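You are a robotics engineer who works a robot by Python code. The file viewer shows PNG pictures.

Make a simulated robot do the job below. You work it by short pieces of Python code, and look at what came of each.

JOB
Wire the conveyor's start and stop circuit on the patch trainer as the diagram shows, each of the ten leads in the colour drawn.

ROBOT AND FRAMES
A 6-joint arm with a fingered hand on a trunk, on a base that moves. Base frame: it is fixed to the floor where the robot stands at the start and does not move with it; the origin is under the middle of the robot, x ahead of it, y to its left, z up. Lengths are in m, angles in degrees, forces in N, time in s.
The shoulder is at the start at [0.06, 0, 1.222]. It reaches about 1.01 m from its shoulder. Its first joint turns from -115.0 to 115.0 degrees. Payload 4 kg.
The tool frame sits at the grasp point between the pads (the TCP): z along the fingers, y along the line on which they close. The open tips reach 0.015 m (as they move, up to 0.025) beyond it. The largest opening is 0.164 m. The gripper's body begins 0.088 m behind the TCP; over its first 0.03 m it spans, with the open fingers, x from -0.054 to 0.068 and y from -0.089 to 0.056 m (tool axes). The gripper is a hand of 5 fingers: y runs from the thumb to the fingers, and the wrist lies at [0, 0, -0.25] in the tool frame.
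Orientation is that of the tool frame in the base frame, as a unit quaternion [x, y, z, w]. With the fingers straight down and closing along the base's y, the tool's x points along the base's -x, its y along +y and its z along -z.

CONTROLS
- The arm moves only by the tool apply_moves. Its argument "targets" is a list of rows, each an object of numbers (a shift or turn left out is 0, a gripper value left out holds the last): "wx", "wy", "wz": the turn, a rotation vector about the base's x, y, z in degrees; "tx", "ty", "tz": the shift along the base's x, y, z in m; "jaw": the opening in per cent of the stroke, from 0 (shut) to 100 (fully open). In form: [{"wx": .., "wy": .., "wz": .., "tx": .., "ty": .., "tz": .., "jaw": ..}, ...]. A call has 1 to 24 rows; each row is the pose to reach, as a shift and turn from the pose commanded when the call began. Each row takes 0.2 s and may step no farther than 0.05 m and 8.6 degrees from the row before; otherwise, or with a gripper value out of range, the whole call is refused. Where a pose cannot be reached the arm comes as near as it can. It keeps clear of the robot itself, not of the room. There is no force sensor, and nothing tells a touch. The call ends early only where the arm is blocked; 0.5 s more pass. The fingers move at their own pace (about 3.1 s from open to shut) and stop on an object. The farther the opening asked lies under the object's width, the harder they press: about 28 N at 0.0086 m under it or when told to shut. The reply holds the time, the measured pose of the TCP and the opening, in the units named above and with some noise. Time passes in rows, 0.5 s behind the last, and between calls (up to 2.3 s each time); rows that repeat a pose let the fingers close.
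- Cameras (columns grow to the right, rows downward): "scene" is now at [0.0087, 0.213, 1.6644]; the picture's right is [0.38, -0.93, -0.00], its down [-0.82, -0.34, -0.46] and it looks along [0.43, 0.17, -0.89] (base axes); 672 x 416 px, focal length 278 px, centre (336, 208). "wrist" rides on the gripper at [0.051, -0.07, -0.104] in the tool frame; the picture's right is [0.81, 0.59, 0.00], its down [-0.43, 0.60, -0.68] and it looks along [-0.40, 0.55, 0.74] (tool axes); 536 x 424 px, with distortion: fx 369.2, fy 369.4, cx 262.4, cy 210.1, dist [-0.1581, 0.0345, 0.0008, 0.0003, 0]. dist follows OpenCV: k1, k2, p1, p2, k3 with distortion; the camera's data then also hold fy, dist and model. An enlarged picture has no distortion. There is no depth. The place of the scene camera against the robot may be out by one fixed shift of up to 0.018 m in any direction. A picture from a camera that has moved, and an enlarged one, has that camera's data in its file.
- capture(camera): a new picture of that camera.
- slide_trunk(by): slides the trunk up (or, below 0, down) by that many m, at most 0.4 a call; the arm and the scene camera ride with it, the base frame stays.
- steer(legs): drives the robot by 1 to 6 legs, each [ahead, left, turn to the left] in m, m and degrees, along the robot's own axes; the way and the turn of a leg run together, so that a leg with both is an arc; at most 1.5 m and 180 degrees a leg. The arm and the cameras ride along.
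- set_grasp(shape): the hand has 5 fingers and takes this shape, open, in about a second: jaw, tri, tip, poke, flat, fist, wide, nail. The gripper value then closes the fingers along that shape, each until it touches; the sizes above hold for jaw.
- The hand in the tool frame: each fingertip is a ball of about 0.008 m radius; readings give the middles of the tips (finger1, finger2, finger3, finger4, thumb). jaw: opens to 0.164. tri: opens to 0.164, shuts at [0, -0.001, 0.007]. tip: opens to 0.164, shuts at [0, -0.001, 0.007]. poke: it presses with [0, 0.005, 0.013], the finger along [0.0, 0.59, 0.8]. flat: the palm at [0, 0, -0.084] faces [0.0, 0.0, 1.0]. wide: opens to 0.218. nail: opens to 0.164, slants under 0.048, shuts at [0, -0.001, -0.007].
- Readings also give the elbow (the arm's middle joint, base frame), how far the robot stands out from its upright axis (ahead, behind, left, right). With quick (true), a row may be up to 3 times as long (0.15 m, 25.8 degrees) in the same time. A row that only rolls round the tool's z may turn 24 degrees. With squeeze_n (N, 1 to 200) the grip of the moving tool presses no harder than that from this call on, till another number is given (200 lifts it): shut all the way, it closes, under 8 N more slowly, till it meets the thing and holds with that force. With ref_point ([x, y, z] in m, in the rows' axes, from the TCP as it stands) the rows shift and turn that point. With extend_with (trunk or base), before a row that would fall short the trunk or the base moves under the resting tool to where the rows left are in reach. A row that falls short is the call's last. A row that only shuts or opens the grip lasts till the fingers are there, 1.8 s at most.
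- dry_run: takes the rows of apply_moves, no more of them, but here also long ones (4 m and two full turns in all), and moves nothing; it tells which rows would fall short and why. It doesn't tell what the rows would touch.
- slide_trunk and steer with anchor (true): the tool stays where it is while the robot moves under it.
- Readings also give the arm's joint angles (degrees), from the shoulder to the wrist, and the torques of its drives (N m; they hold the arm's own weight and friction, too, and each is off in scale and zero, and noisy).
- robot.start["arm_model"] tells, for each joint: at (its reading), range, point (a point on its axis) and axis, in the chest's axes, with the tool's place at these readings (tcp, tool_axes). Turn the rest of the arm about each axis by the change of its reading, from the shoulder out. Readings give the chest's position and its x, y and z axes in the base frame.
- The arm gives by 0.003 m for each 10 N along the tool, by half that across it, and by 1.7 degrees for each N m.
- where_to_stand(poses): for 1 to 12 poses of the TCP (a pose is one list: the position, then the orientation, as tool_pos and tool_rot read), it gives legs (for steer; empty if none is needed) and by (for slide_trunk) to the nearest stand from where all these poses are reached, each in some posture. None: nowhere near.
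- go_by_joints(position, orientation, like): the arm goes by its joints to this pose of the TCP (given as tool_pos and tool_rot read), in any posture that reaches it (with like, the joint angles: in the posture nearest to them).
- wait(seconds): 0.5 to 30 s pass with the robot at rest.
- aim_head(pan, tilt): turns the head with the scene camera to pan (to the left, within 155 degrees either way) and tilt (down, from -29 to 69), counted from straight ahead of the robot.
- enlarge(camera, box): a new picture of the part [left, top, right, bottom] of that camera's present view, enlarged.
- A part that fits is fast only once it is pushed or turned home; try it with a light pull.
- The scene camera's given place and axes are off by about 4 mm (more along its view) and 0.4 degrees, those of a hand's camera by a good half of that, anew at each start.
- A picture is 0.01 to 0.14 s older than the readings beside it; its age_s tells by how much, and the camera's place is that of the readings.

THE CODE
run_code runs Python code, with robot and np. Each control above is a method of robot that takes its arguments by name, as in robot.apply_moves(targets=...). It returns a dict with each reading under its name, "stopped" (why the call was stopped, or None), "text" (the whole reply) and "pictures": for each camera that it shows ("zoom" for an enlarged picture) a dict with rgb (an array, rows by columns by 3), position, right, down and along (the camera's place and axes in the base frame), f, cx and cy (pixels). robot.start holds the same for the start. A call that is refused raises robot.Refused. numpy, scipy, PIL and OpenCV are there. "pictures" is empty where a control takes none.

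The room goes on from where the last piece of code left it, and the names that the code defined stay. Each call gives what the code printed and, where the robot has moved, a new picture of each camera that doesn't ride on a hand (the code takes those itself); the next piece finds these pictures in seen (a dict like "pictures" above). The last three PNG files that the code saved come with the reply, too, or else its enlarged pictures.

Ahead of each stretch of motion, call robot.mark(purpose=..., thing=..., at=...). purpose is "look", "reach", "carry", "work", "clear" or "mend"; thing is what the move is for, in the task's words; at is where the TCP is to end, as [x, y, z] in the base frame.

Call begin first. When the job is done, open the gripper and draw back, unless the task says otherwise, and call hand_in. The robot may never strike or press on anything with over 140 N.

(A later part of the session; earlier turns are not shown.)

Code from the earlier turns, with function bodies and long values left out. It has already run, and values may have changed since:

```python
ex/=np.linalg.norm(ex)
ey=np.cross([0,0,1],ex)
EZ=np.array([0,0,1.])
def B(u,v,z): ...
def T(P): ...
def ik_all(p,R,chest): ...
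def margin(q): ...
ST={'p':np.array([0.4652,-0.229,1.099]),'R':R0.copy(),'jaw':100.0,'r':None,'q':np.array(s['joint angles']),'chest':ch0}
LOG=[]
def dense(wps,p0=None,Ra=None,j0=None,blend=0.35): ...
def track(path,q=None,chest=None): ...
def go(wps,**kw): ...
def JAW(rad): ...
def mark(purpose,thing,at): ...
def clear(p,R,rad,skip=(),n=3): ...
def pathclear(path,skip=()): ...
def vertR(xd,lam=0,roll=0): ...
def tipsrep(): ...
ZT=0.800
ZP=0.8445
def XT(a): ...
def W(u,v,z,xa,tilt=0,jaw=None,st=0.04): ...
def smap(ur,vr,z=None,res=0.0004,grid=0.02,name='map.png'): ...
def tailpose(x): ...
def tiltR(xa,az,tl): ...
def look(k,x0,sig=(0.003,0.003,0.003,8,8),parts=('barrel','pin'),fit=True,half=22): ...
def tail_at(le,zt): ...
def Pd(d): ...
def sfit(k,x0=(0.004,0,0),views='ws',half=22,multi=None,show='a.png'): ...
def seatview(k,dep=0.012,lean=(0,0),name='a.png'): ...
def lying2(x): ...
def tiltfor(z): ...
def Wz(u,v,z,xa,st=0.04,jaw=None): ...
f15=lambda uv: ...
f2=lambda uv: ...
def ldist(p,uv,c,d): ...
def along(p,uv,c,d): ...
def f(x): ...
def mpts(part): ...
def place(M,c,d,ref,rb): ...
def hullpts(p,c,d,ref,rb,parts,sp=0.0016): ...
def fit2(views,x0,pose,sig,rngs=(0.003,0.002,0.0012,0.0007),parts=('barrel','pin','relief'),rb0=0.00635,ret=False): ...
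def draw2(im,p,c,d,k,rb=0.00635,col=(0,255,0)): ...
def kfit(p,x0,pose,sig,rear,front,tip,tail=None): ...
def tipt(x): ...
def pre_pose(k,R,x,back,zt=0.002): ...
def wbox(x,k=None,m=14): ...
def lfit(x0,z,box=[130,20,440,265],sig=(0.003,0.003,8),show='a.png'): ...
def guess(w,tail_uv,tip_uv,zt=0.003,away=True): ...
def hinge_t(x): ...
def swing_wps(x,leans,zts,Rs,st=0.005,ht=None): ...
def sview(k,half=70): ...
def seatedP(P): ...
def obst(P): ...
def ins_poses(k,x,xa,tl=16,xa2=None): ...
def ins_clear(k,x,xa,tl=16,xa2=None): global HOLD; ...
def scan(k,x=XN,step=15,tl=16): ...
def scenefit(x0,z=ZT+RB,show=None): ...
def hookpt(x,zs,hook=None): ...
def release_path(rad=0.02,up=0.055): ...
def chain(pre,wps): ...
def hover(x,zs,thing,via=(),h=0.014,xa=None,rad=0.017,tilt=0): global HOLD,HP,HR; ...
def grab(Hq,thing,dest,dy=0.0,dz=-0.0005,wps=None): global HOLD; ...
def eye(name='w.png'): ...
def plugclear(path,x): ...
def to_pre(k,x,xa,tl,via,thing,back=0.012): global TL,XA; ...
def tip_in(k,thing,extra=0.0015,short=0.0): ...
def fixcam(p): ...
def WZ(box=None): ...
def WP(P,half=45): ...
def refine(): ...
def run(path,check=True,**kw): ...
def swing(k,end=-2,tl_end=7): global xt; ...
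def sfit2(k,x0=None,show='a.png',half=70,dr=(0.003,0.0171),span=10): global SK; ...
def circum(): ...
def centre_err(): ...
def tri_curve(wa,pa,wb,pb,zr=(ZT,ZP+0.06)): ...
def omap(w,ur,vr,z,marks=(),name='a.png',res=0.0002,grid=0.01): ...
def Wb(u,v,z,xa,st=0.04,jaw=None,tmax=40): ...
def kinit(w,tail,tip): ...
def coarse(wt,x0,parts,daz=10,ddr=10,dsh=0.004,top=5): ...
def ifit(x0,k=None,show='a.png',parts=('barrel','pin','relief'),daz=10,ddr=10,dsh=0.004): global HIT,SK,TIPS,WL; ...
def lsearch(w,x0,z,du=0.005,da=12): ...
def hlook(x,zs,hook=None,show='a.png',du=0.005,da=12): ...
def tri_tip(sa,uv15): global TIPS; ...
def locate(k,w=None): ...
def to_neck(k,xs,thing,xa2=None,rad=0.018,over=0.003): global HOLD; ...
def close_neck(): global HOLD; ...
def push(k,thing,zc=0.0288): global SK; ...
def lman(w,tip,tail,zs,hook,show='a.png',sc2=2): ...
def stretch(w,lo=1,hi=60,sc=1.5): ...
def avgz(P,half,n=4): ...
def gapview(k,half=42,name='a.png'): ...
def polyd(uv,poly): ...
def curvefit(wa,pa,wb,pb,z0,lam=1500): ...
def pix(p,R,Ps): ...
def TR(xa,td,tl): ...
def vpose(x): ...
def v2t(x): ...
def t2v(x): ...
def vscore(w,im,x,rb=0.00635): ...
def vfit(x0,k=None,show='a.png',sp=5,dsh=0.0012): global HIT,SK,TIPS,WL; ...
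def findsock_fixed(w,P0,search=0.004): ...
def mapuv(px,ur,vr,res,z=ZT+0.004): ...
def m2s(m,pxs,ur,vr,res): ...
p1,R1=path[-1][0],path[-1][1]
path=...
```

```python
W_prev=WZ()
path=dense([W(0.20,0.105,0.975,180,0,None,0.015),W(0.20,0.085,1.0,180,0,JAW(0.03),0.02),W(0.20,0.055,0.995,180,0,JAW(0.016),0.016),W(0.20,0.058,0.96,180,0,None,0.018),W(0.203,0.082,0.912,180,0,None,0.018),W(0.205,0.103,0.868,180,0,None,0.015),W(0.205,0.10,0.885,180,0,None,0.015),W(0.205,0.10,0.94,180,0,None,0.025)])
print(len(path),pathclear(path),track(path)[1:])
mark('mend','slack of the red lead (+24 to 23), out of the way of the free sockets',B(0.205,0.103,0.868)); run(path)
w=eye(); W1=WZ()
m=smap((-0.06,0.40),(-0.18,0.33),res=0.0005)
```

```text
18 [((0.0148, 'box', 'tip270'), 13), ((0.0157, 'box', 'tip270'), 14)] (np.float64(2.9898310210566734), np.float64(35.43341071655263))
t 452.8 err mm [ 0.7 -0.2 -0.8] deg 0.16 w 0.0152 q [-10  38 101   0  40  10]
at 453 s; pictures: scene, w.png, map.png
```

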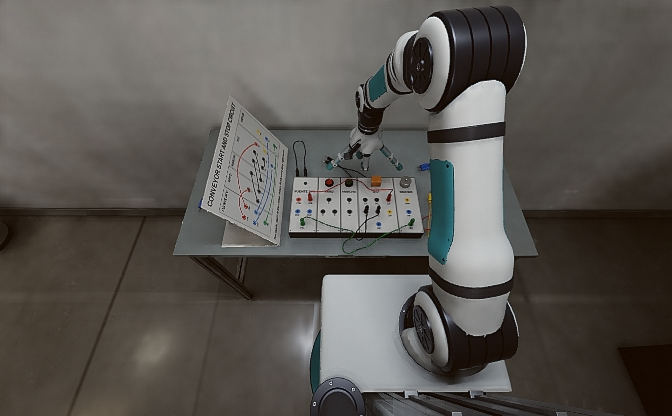

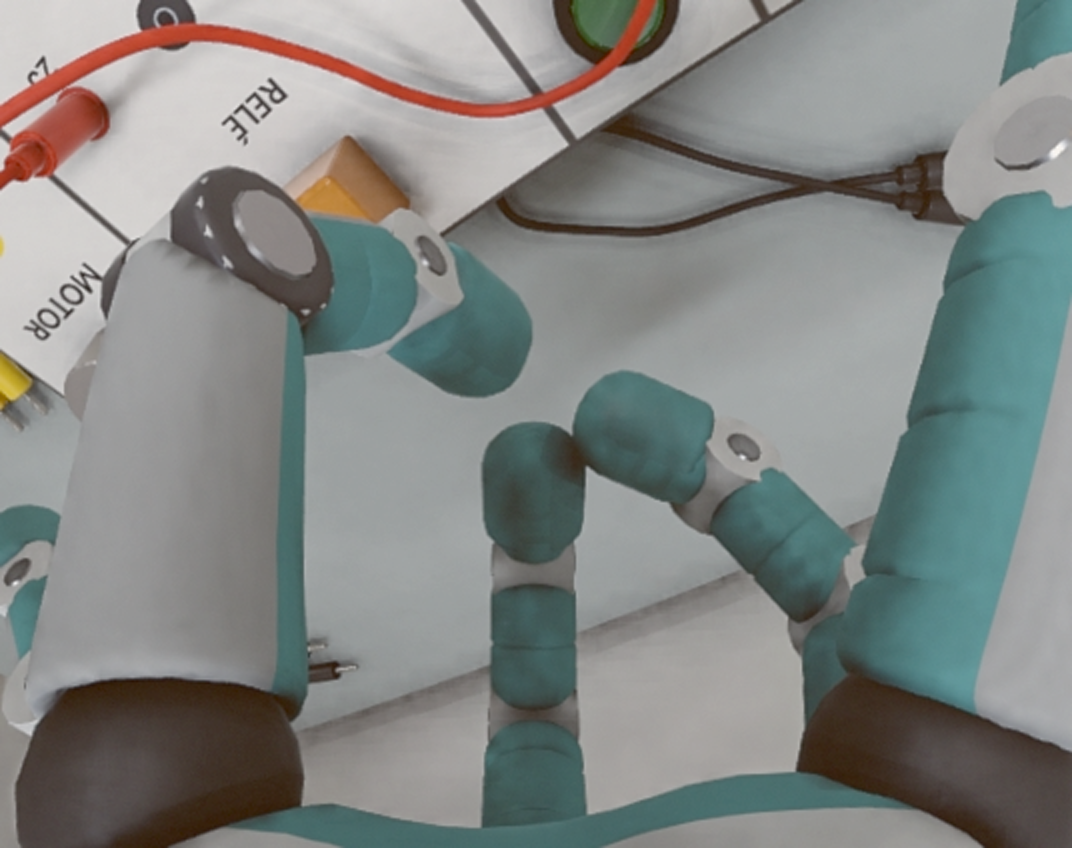

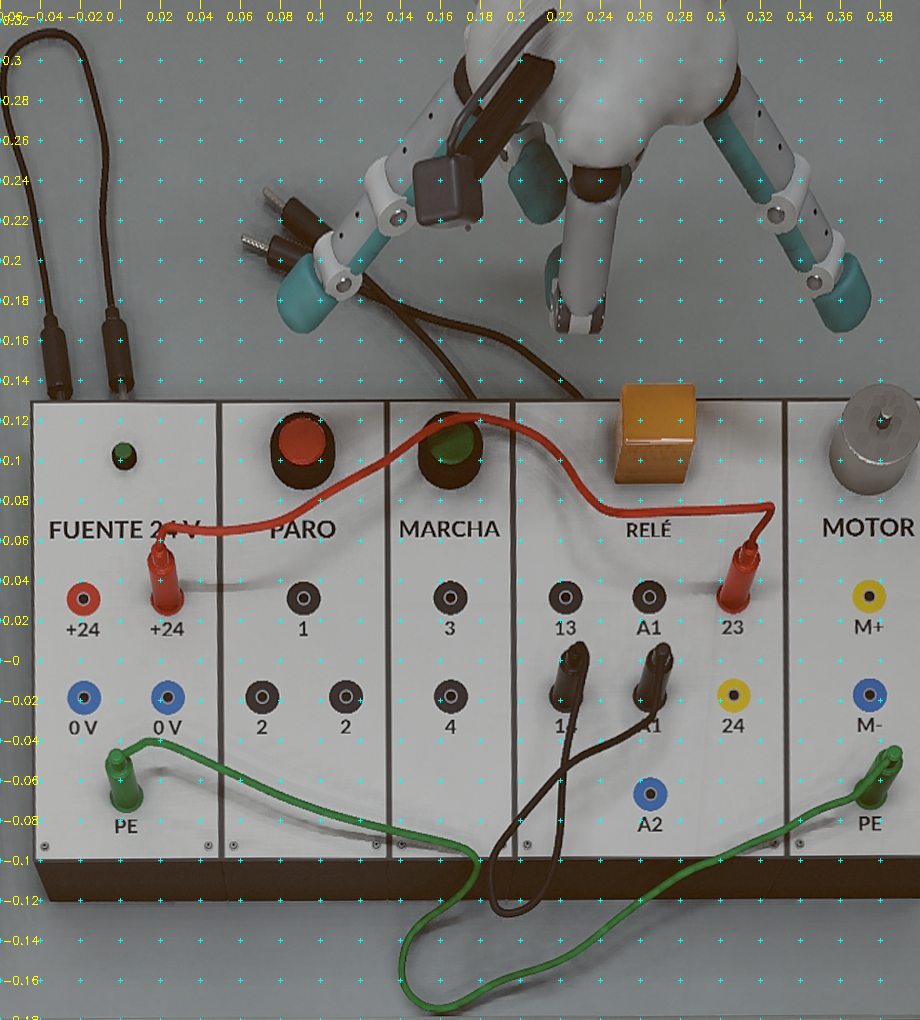

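```python
redm=[(165,528),(220,530),(280,522),(330,493),(390,458),(430,428),(470,416),(520,426),(560,452),(585,490),(605,510),(650,512),(710,509),(772,507),(752,545)]
Qr=tri_curve(W1,[(0,112),(60,78),(130,45),(190,33),(260,45),(340,68),(420,98),(490,110),(560,95),(620,55),(650,5)],m,m2s(m,redm,(-0.06,0.40),(-0.18,0.33),0.0005),zr=(ZP,ZP+0.07))
omap(W_prev,(0.04,0.26),(0.10,0.26),ZT+0.004,res=0.0002)
print(np.round(T(W_prev['position']),3))
xA1,_=lman(W_prev,(999,94),(853,113),ZT,0.035,show=None)
xA2,_=lman(W_prev,(988,161),(858,141),ZT,0.035,show=None)
```

```text
(0, 112) [0.2602 0.0029 0.913 ] 0.5
(60, 78) [0.2496 0.0064 0.9065] 0.4
(130, 45) [0.2377 0.0112 0.8995] 0.3
(190, 33) [0.2306 0.017  0.8915] 0.0
(260, 45) [0.2236 0.0279 0.886 ] 0.1
(340, 68) [0.214  0.042  0.8855] 0.1
(420, 98) [0.21   0.0603 0.869 ] 0.3
(490, 110) [0.2019 0.0761 0.855 ] 0.3
(560, 95) [0.1855 0.084  0.853 ] 0.4
(620, 55) [0.1674 0.0831 0.8565] 0.1
(650, 5) [0.1552 0.0756 0.862 ] 0.3
[0.152 0.052 1.053]
len 53.1
plug [  0.0891   0.1972 155.6693] [  0.0892   0.1972 155.7332] sc 0.53 hook in tool [ 70.7  76.3 136.4] rear in tool [102.6  90.7 133. ]
len 52.9
plug [  0.0949   0.2132 139.4469] [  0.095    0.2131 139.364 ] sc 0.48 hook in tool [ 72.5  80.2 136.4] rear in tool [ 99.2 102.9 133.1]
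at 453 s; pictures: a.png
```

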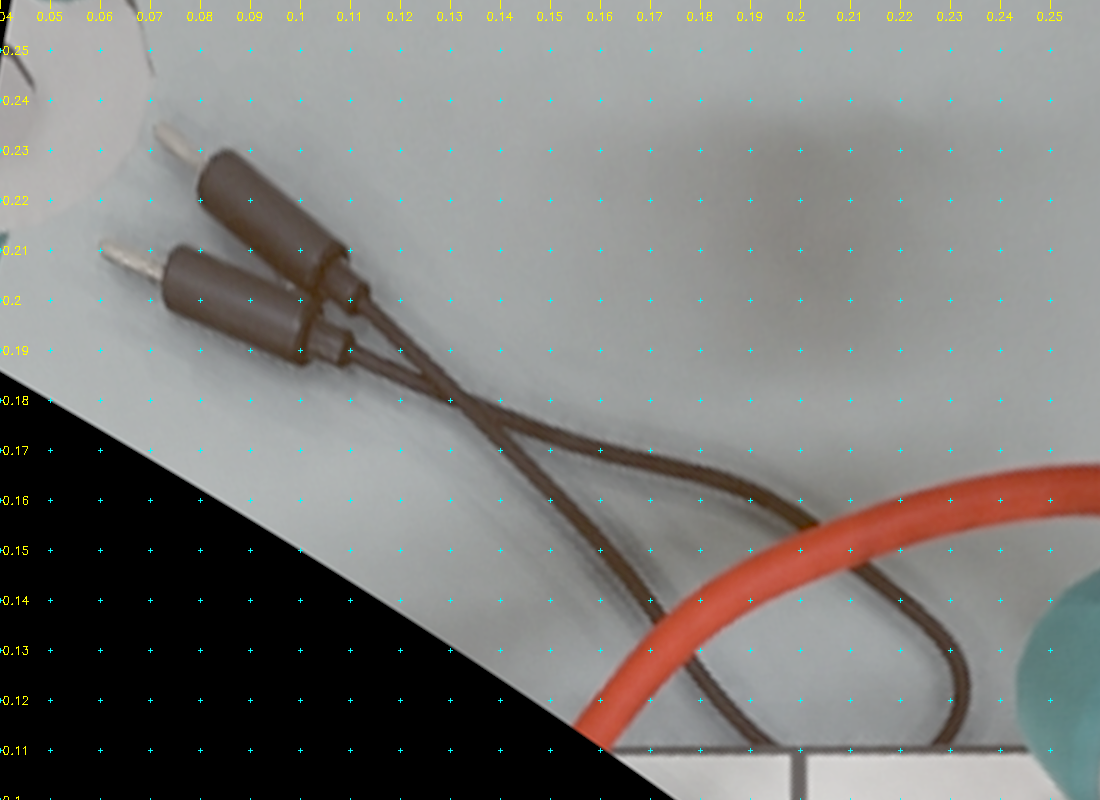

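```python
THING='black lead (2 to 3)'; HOLD=False
HP=B(0.171,0.1665,ZT+0.003)
for xa in (168,174,180):
    for tl in (-6,-9,-12): R=TR(xa,90,tl); print(xa,tl,clear(HP,R,0.013,skip=('bench',),n=2),round(max([margin(q) for q in ik_all(HP,R,ST['chest'])]+[-99])))
HR=TR(174,90,-10)
path=dense([(HP+0.075*EZ+0.008*ey,HR,JAW(0.013),0.03),(HP+0.018*EZ+0.002*ey,HR,None,0.018)]); print(pathclear(path),track(path)[1:])
mark('reach',THING,HP); run(path)
w=eye(); W1=WZ(); omap(W1,(0.07,0.23),(0.11,0.24),ZT+0.003,marks=[HP],res=0.00016)
```

```text
168 -6 [(-0.0007, 'box', 'tip198'), (0.0126, 'marcha', 'f270')] 32
168 -9 [(0.0001, 'box', 'tip198'), (0.0151, 'marcha', 'f270')] 27
168 -12 [(0.0011, 'box', 'tip198'), (0.0177, 'marcha', 'f270')] 22
174 -6 [(0.0015, 'box', 'f270'), (0.0115, 'marcha', 'f270')] 32
174 -9 [(0.005, 'box', 'f270'), (0.014, 'marcha', 'f270')] 27
174 -12 [(0.0085, 'box', 'f270'), (0.0166, 'marcha', 'f270')] 22
180 -6 [(0.0012, 'box', 'f270'), (0.0119, 'marcha', 'f270')] 32
180 -9 [(0.0047, 'box', 'f270'), (0.0144, 'marcha', 'f270')] 27
180 -12 [(0.0083, 'box', 'f270'), (0.017, 'marcha', 'f270')] 22
[((0.0035, 'bench', 'tip54'), 6), ((0.0172, 'box', 'tip198'), 5)] (np.float64(8.699498191296087), np.float64(22.233238916660852))
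t 454.5 err mm [ 3.1  1.1 -0.9] deg 0.41 w 0.0101 q [-11  67  66   2  56  16]
at 455 s; pictures: scene, w.png, a.png
```

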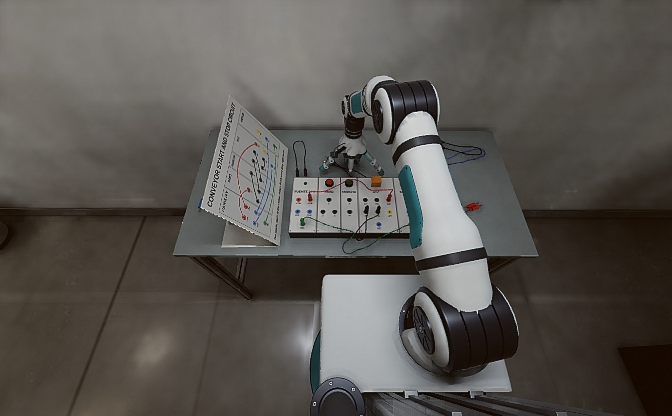

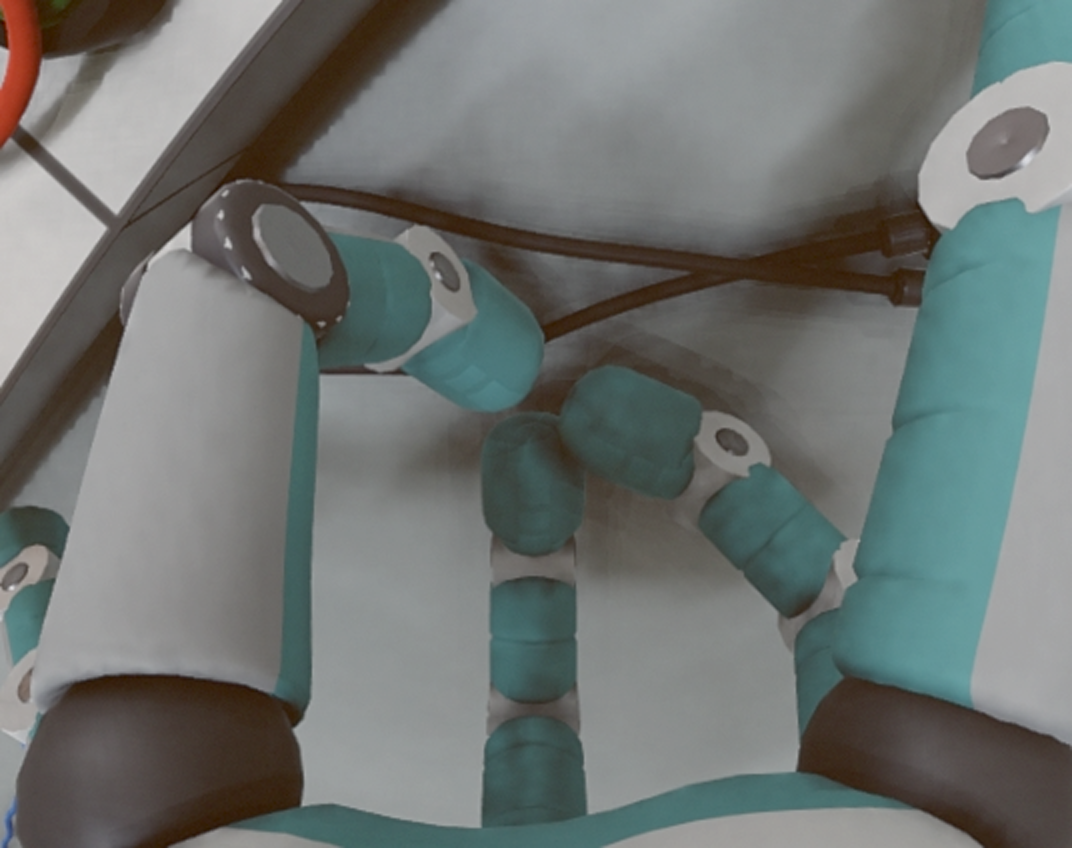

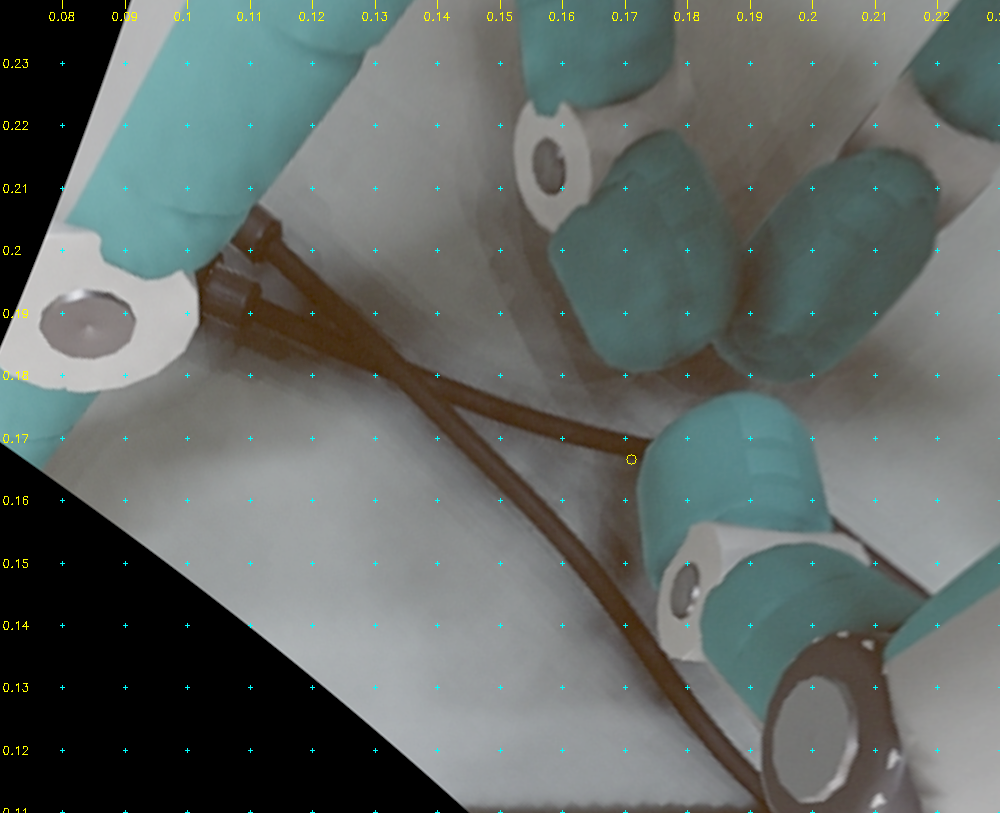

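```python
Hq=B(0.1715,0.1678,ZT+0.003); R0=ST['R'].copy(); off=ST['p']-ST['pm']; off[2]=0; p0=Hq+off-0.0003*EZ
run(dense([(p0+0.005*EZ,R0,None,0.008),(p0,R0,None,0.005)])+[(p0,R0,0)],squeeze_n=5); HOLD=True; tipsrep()
w=eye('a.png')
```

```text
t 456.6 err mm [0.4 1.7 2.1] deg 0.26 w 0.0001 q [-12  69  65   3  55  16]
tips r [113.4   7.8   7.  118.2   5.3] az [ -17.9   35.1  143.1 -162.2  -90. ] z [ -7.2  -4.3  -3.7 -11.4  -4.7] tcp [0.1688 0.1684 0.8048] tq [-0.77, -33.33, -0.4, -5.69]
at 457 s; pictures: scene, a.png
```

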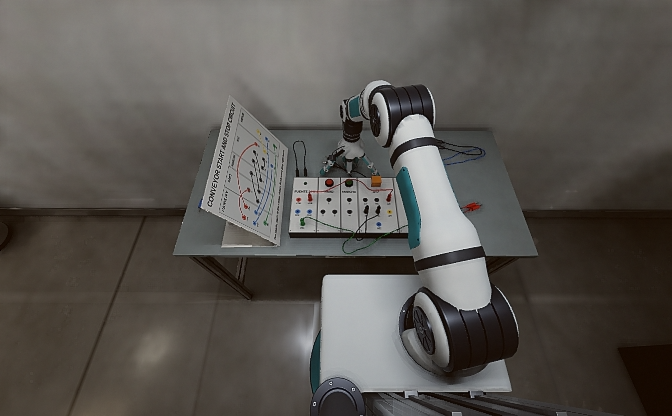

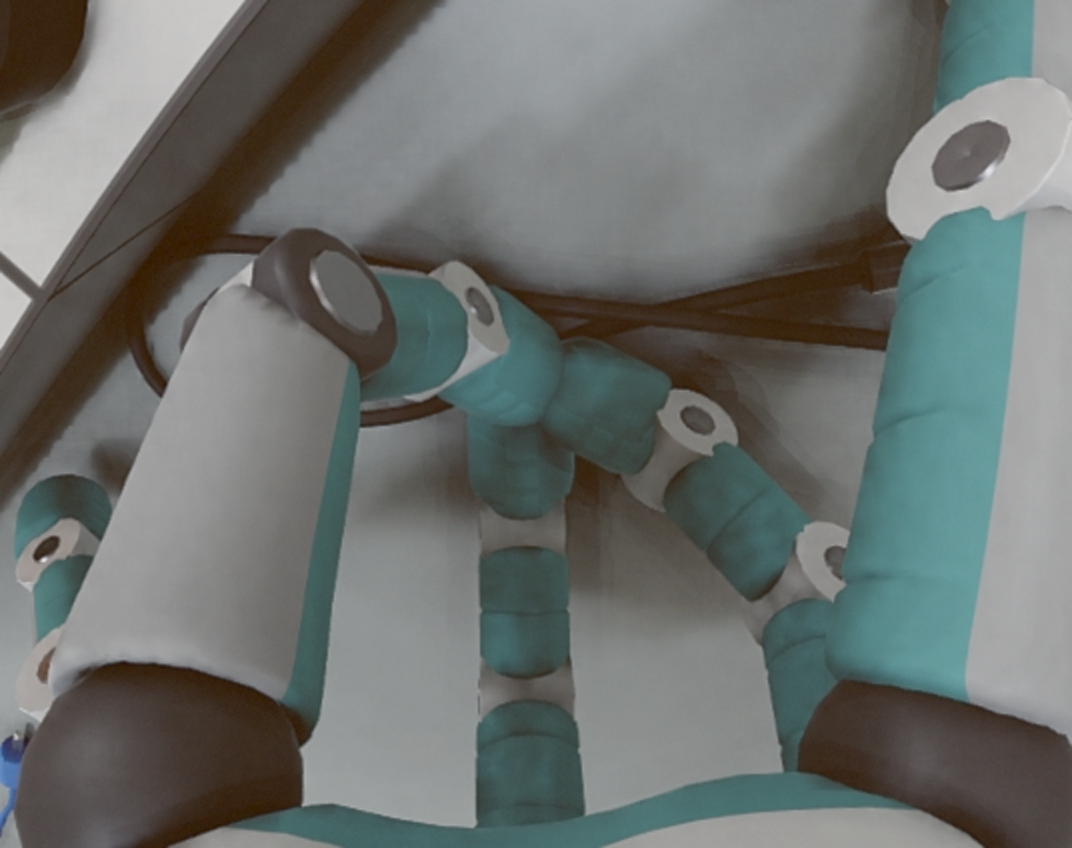

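```python
W1=WZ(); omap(W1,(0.09,0.25),(0.10,0.22),ZT+0.003,marks=[ST['pm']],res=0.00015)
print([np.round(T(ST['pm']+ST['Rm']@t),4) for t in ST['tips']])
```

```text
[array([0.0577, 0.1471, 0.8158]), array([0.1629, 0.1743, 0.8081]), array([0.1748, 0.1726, 0.8078]), array([0.2768, 0.123 , 0.8245]), array([0.1682, 0.1641, 0.8104])]
at 457 s; pictures: a.png
```

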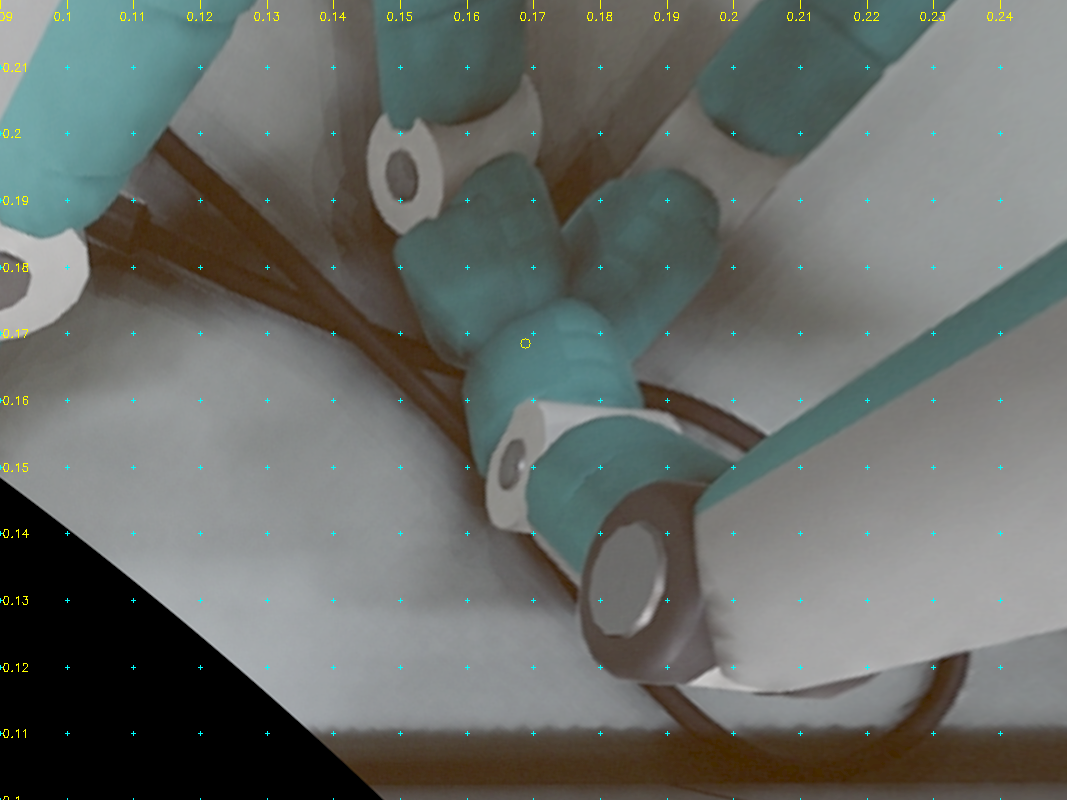

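```python
off=ST['p']-ST['pm']; off[2]=0; R1=TR(176,90,-1); Hq=B(0.1715,0.1745,ZT+0.003); p0=Hq+off-0.0003*EZ
print(clear(Hq,R1,0.0195,skip=('bench',),n=2))
mark('mend',THING,Hq); HOLD=False
path=[(ST['p']+0.006*EZ,ST['R'],JAW(0.012))]
path=chain(path,[(p0+0.012*EZ,R1,JAW(0.0195),0.006)]); path.append(path[-1]); path=chain(path,[(p0,R1,None,0.005)])
run(path+[(p0,R1,0)],squeeze_n=5); HOLD=True; tipsrep()
w=eye()
```

```text
[(0.0044, 'box', 'f270'), (0.0156, 'marcha', 'f270')]
t 460.3 err mm [2.1 0.8 2.5] deg 0.35 w 0.0001 q [-12  64  76   1  41  16]
tips r [116.9   6.6   7.  117.2   5.9] az [ -18.    40.7  143.1 -162.1  -83.2] z [-9.3 -3.4 -3.7 -9.  -5.4] tcp [0.1733 0.1736 0.8052] tq [-0.38, -33.79, -0.12, -6.62]
at 461 s; pictures: scene, w.png
```

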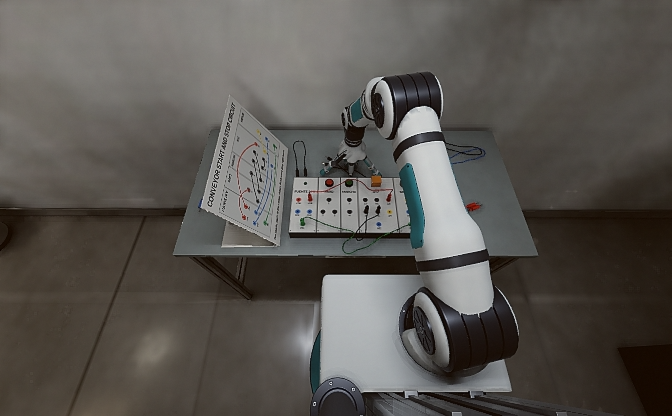

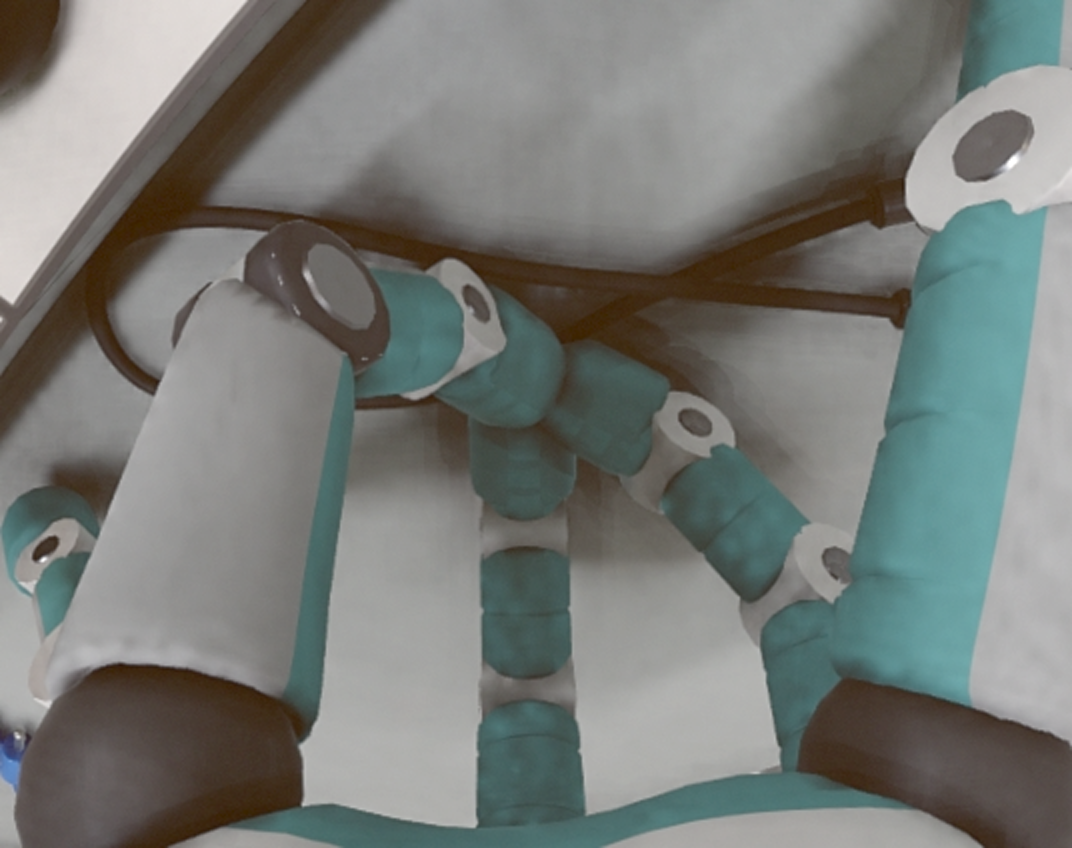

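```python
W1=WZ(); omap(W1,(0.09,0.25),(0.10,0.22),ZT+0.003,marks=[ST['pm']],res=0.00015)
print([np.round(T(ST['pm']+ST['Rm']@t),4) for t in ST['tips']])
print([ (round(l['clock']),np.round(1000*np.array(l['fingertips'])[[1,2,4]],1).tolist(),l['gripper_width']) for l in LOG[-45:] if l['gripper_width']<0.001][:40:3])
```

```text
[array([0.0598, 0.1459, 0.8155]), array([0.1686, 0.1783, 0.8086]), array([0.1792, 0.1775, 0.8088]), array([0.2819, 0.1296, 0.8144]), array([0.1722, 0.1679, 0.8107])]
[(347, [[5.4, 4.8, -3.4], [-6.4, 6.4, -2.9], [-0.4, -7.3, -3.9]], 0.0003), (354, [[5.4, 4.8, -3.4], [-6.6, 4.4, -4.2], [-0.2, -7.0, -5.5]], 0.0003), (361, [[5.7, 7.3, -7.4], [-6.0, 6.6, -5.7], [-0.7, -8.2, -6.8]], 0.0), (383, [[4.8, 5.2, -2.9], [-4.4, 4.3, -3.1], [0.0, -5.5, -5.1]], 0.0), (397, [[5.6, 5.1, -1.3], [-5.8, 3.8, -4.0], [1.0, -5.8, -4.8]], 0.0), (410, [[5.2, 5.1, -3.0], [-6.5, 5.6, -2.9], [-0.6, -7.1, -3.9]], 0.0002), (422, [[5.2, 5.1, -3.0], [-6.5, 5.6, -2.9], [-0.6, -7.1, -3.9]], 0.0002)]
at 461 s; pictures: a.png
```

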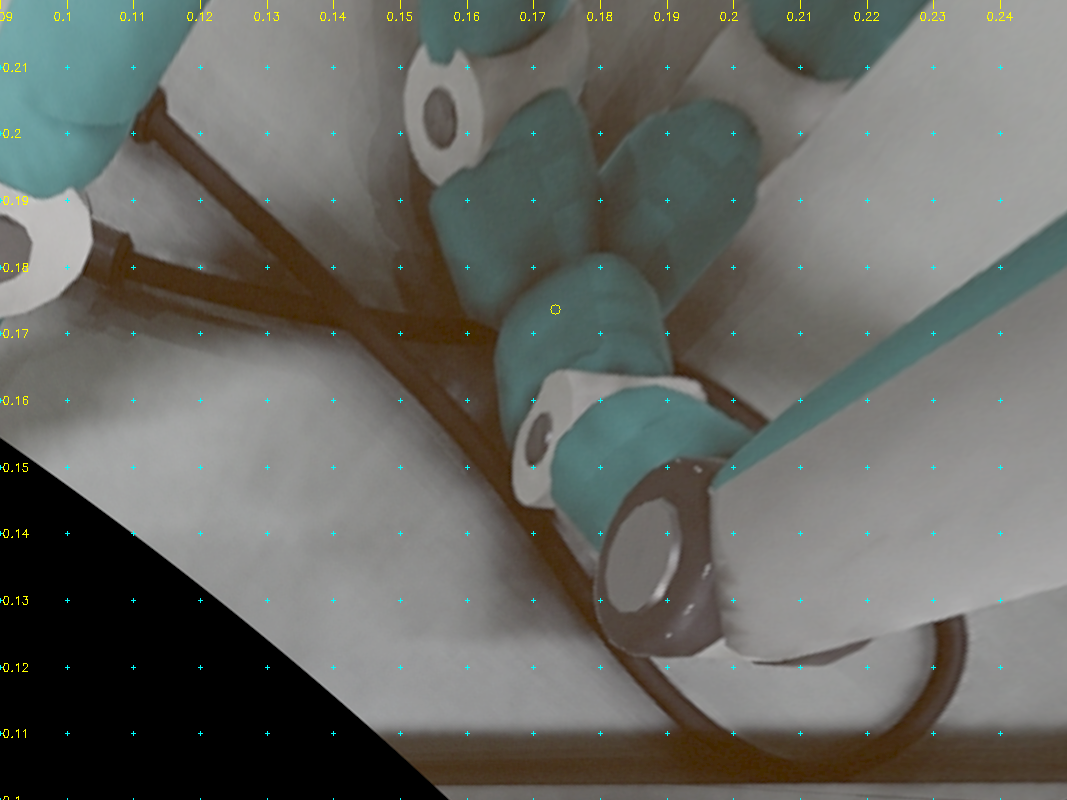

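```python
HOLD=False
xg=np.array([0.095,0.218,138.]); Pg=B(xg[0],xg[1],ZT+0.0035); Rg=vertR(XT(142))
print(clear(Pg,Rg,0.0195,skip=('bench',),n=2))
path=[(ST['p']+0.005*EZ,ST['R'],JAW(0.012))]
path=chain(path,[W(0.168,0.18,0.84,172,0,JAW(0.0195),0.018),(Pg+0.045*EZ+0.012*ex,vertR(XT(146)),None,0.03),(Pg+0.024*EZ,Rg,None,0.015)]); print(pathclear(path[2:]),track(path)[1:])
mark('mend',THING,Pg); run(path)
w=eye(); W1=WZ(); omap(W1,(0.03,0.19),(0.14,0.27),ZT+0.0064,marks=[ST['pm']],res=0.00015)
```

```text
[(0.011, 'box', 'tip198'), (0.0344, 'marcha', 'f198')]
[((0.011, 'box', 'tip198'), 5), ((0.0143, 'box', 'tip198'), 4)] (np.float64(8.83310702839691), np.float64(29.46959476106705))
t 462.7 err mm [ 0.6  0.8 -2.5] deg 0.38 w 0.0225 q [-18  70  58   0  51  56]
at 463 s; pictures: scene, w.png, a.png
```

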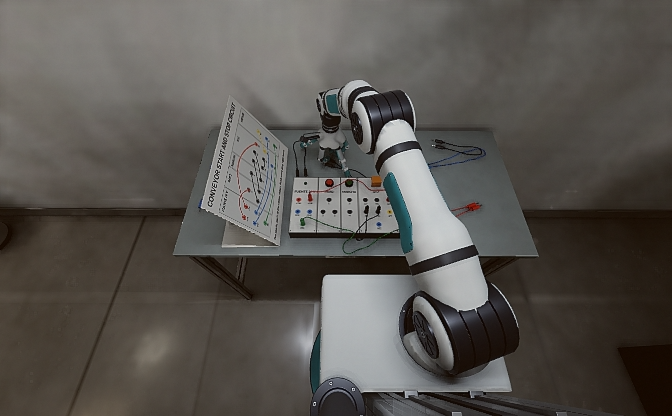

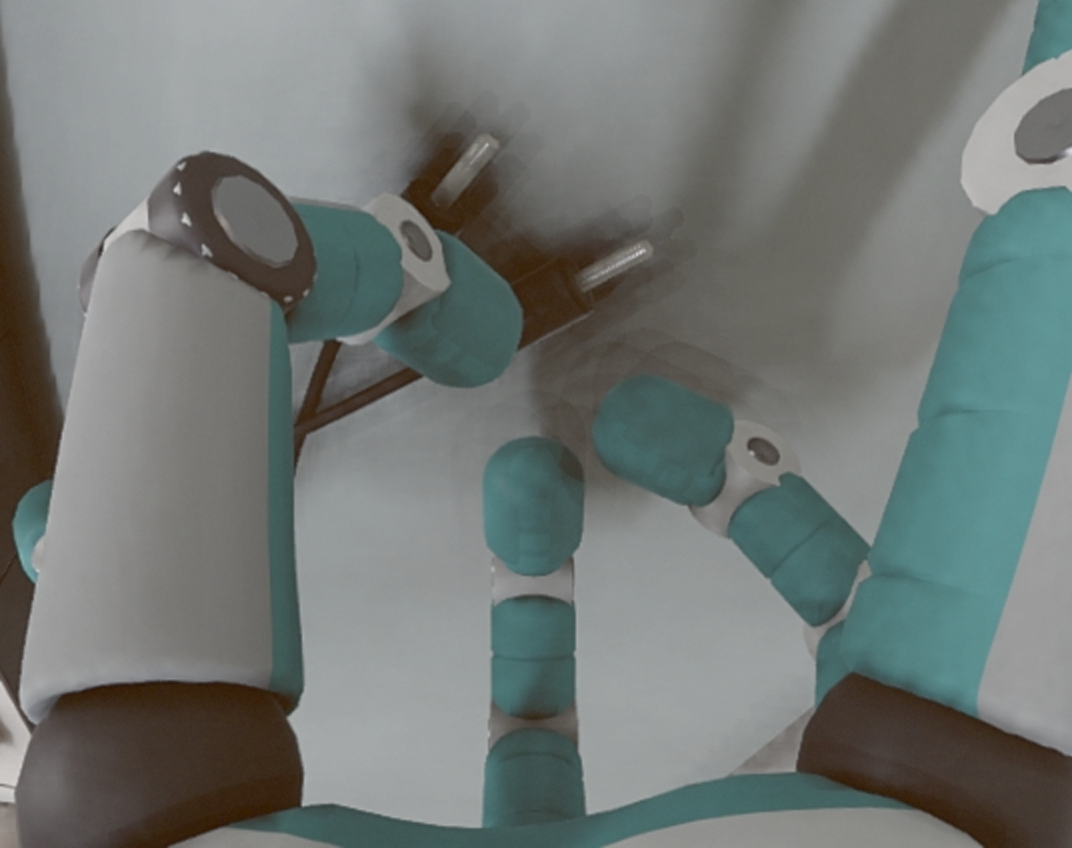

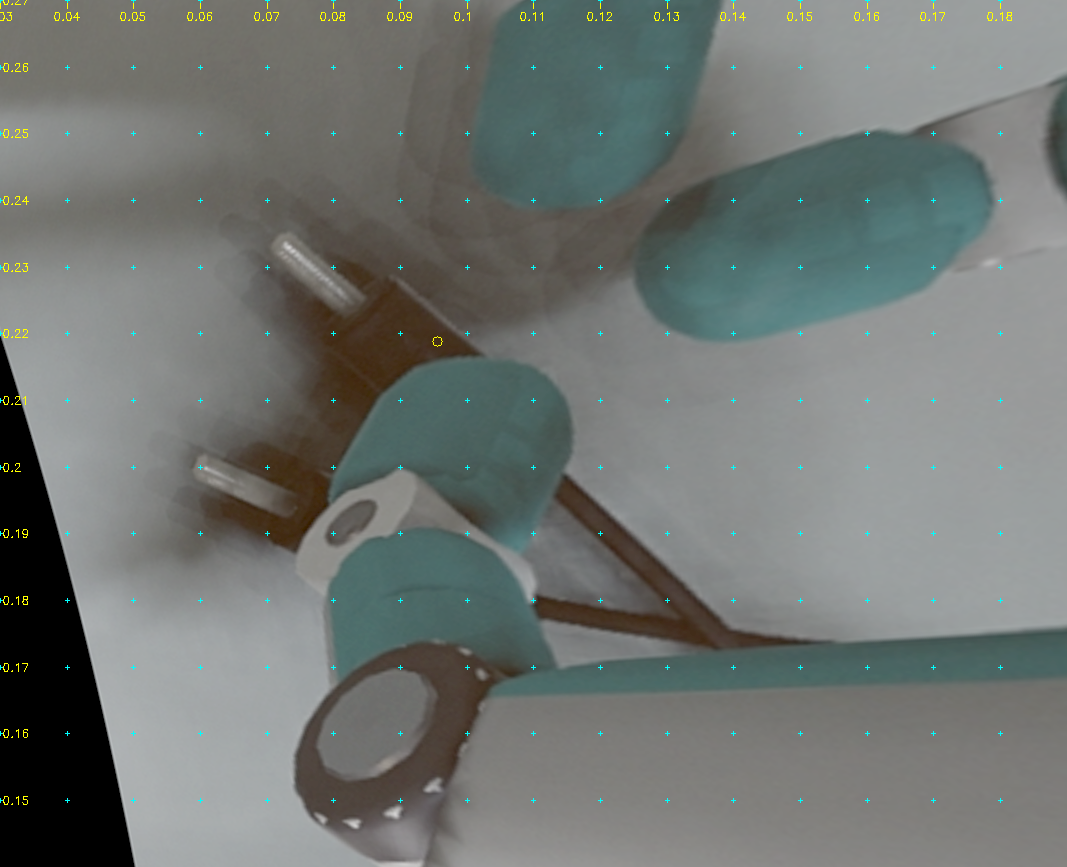

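```python
def bgrab(x,zs,dy=0.0,dx=0.0,xa=None,sq=5):
    global HOLD
    R0=ST['R'].copy() if xa is None else vertR(XT(xa)); off=ST['p']-ST['pm']; off[2]=0; p0=B(x[0],x[1],zs+0.0025)+off+R0@np.array([dx,dy,0])
    run(dense([(p0+0.010*EZ,R0,None,0.008),(p0,R0,None,0.005)])+[(p0,R0,0)],squeeze_n=sq); HOLD=True; tipsrep()
bgrab([0.0942,0.2144],ZT,dy=0.0035,dx=0.0,xa=141)
w=eye()
```

```text
t 464.9 err mm [-0.1  0.7  3.8] deg 0.39 w 0.014 q [-17  73  57   0  50  57]
tips r [110.5  12.6  12.8 109.2  11.7] az [ -18.1   56.9  122.  -161.8  -87.1] z [ -4.2  -7.7  -7.1  -3.8 -11.3] tcp [0.0958 0.217  0.8063] tq [-0.45, -30.41, -0.15, -4.45]
at 465 s; pictures: scene, w.png
```

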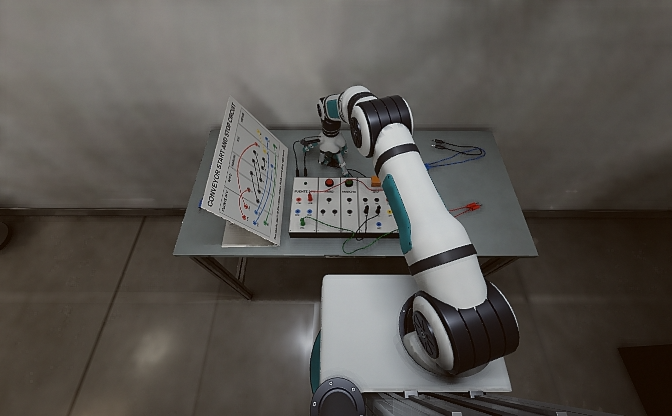

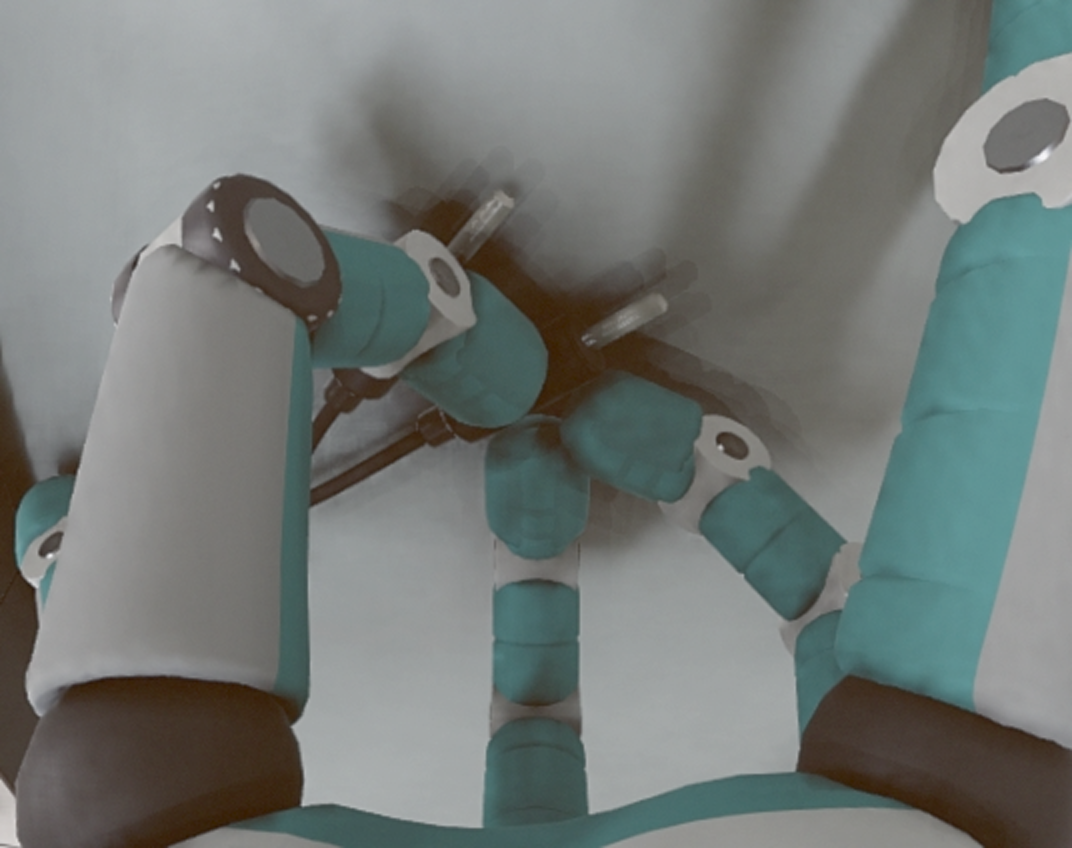

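```python
R0=ST['R'].copy(); p0=ST['p'].copy(); y=R0[:,1]
path=[(p0+0.004*y+0.003*EZ,R0,JAW(0.016)),(p0+0.009*y+0.003*EZ,R0,JAW(0.019)),(p0+0.013*y+0.0015*EZ,R0,JAW(0.019)),(p0+0.014*y,R0,JAW(0.019)),(p0+0.014*y,R0,0)]
mark('mend',THING,path[-1][0]); run(path,squeeze_n=5); tipsrep()
w=eye()
```

```text
t 466.8 err mm [-0.3  1.   2.9] deg 0.74 w 0.0114 q [-16  74  54   1  52  56]
tips r [113.6  13.3  13.2 114.9  14.1] az [ -17.9   57.3  121.  -161.9  -92.4] z [-6.9 -7.  -7.2 -7.1 -8.7] tcp [0.1043 0.2282 0.8054] tq [0.04, -30.06, -0.25, -4.33]
at 467 s; pictures: scene, w.png
```

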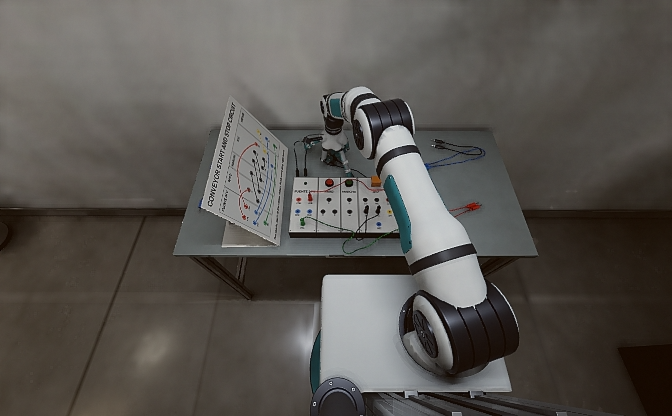

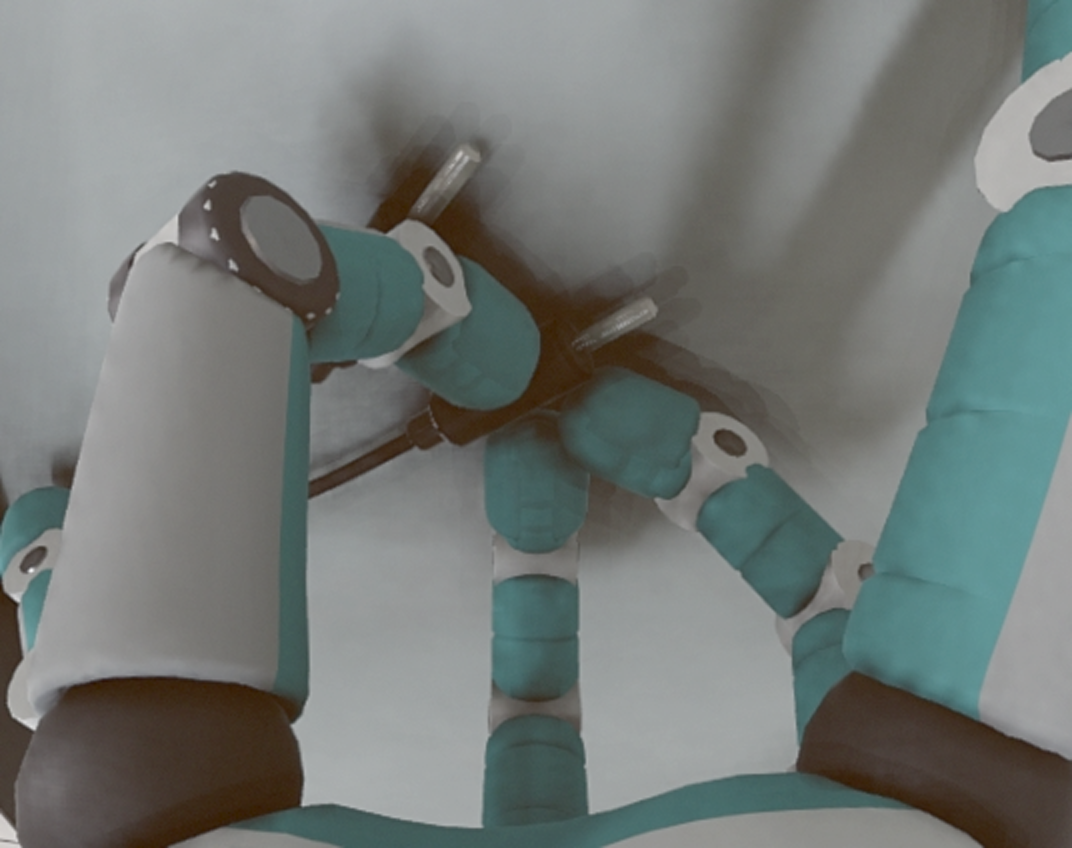

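```python
print([(round(l['clock']),np.round(1000*np.array(l['fingertips'])[[1,2,4]],1).tolist(),l['gripper_width'],round(l['tool_pos'][2],4)) for l in LOG if 0.006<l['gripper_width']<0.0135 and 280<l['clock']<340])
R0=ST['R'].copy(); p0=ST['p'].copy()
mark('carry',THING,B(0.135,-0.05,ZP+0.0045))
go([(p0+0.014*EZ,R0,0,0.006),(p0+0.05*EZ+0.01*ey,R0,0,0.016)]); tipsrep()
w=eye()
```

```text
[(295, [[8.4, 12.1, -6.7], [-7.2, 9.6, -8.1], [-0.3, -14.8, -6.5]], 0.0109, 0.8484), (297, [[7.1, 11.8, -7.8], [-7.9, 11.0, -7.7], [-0.2, -13.6, -6.7]], 0.0096, 0.8906), (301, [[7.4, 11.2, -6.3], [-7.9, 11.0, -7.7], [-0.2, -13.6, -6.7]], 0.0095, 1.266), (305, [[7.4, 11.2, -6.3], [-7.2, 11.9, -7.3], [-0.2, -13.6, -6.7]], 0.0095, 0.8985)]
t 468.4 err mm [ 1.8  1.5 -1. ] deg 0.24 w 0.0101 q [-16  70  54   0  55  56]
tips r [96.9 12.3 12.4 97.7 15.3] az [ -17.9   58.2  127.1 -162.5  -87.4] z [ 3.  -7.9 -7.1  2.7 -7.6] tcp [0.1064 0.2388 0.8515] tq [-0.77, -40.65, -0.05, -9.88]
at 469 s; pictures: scene, w.png
```

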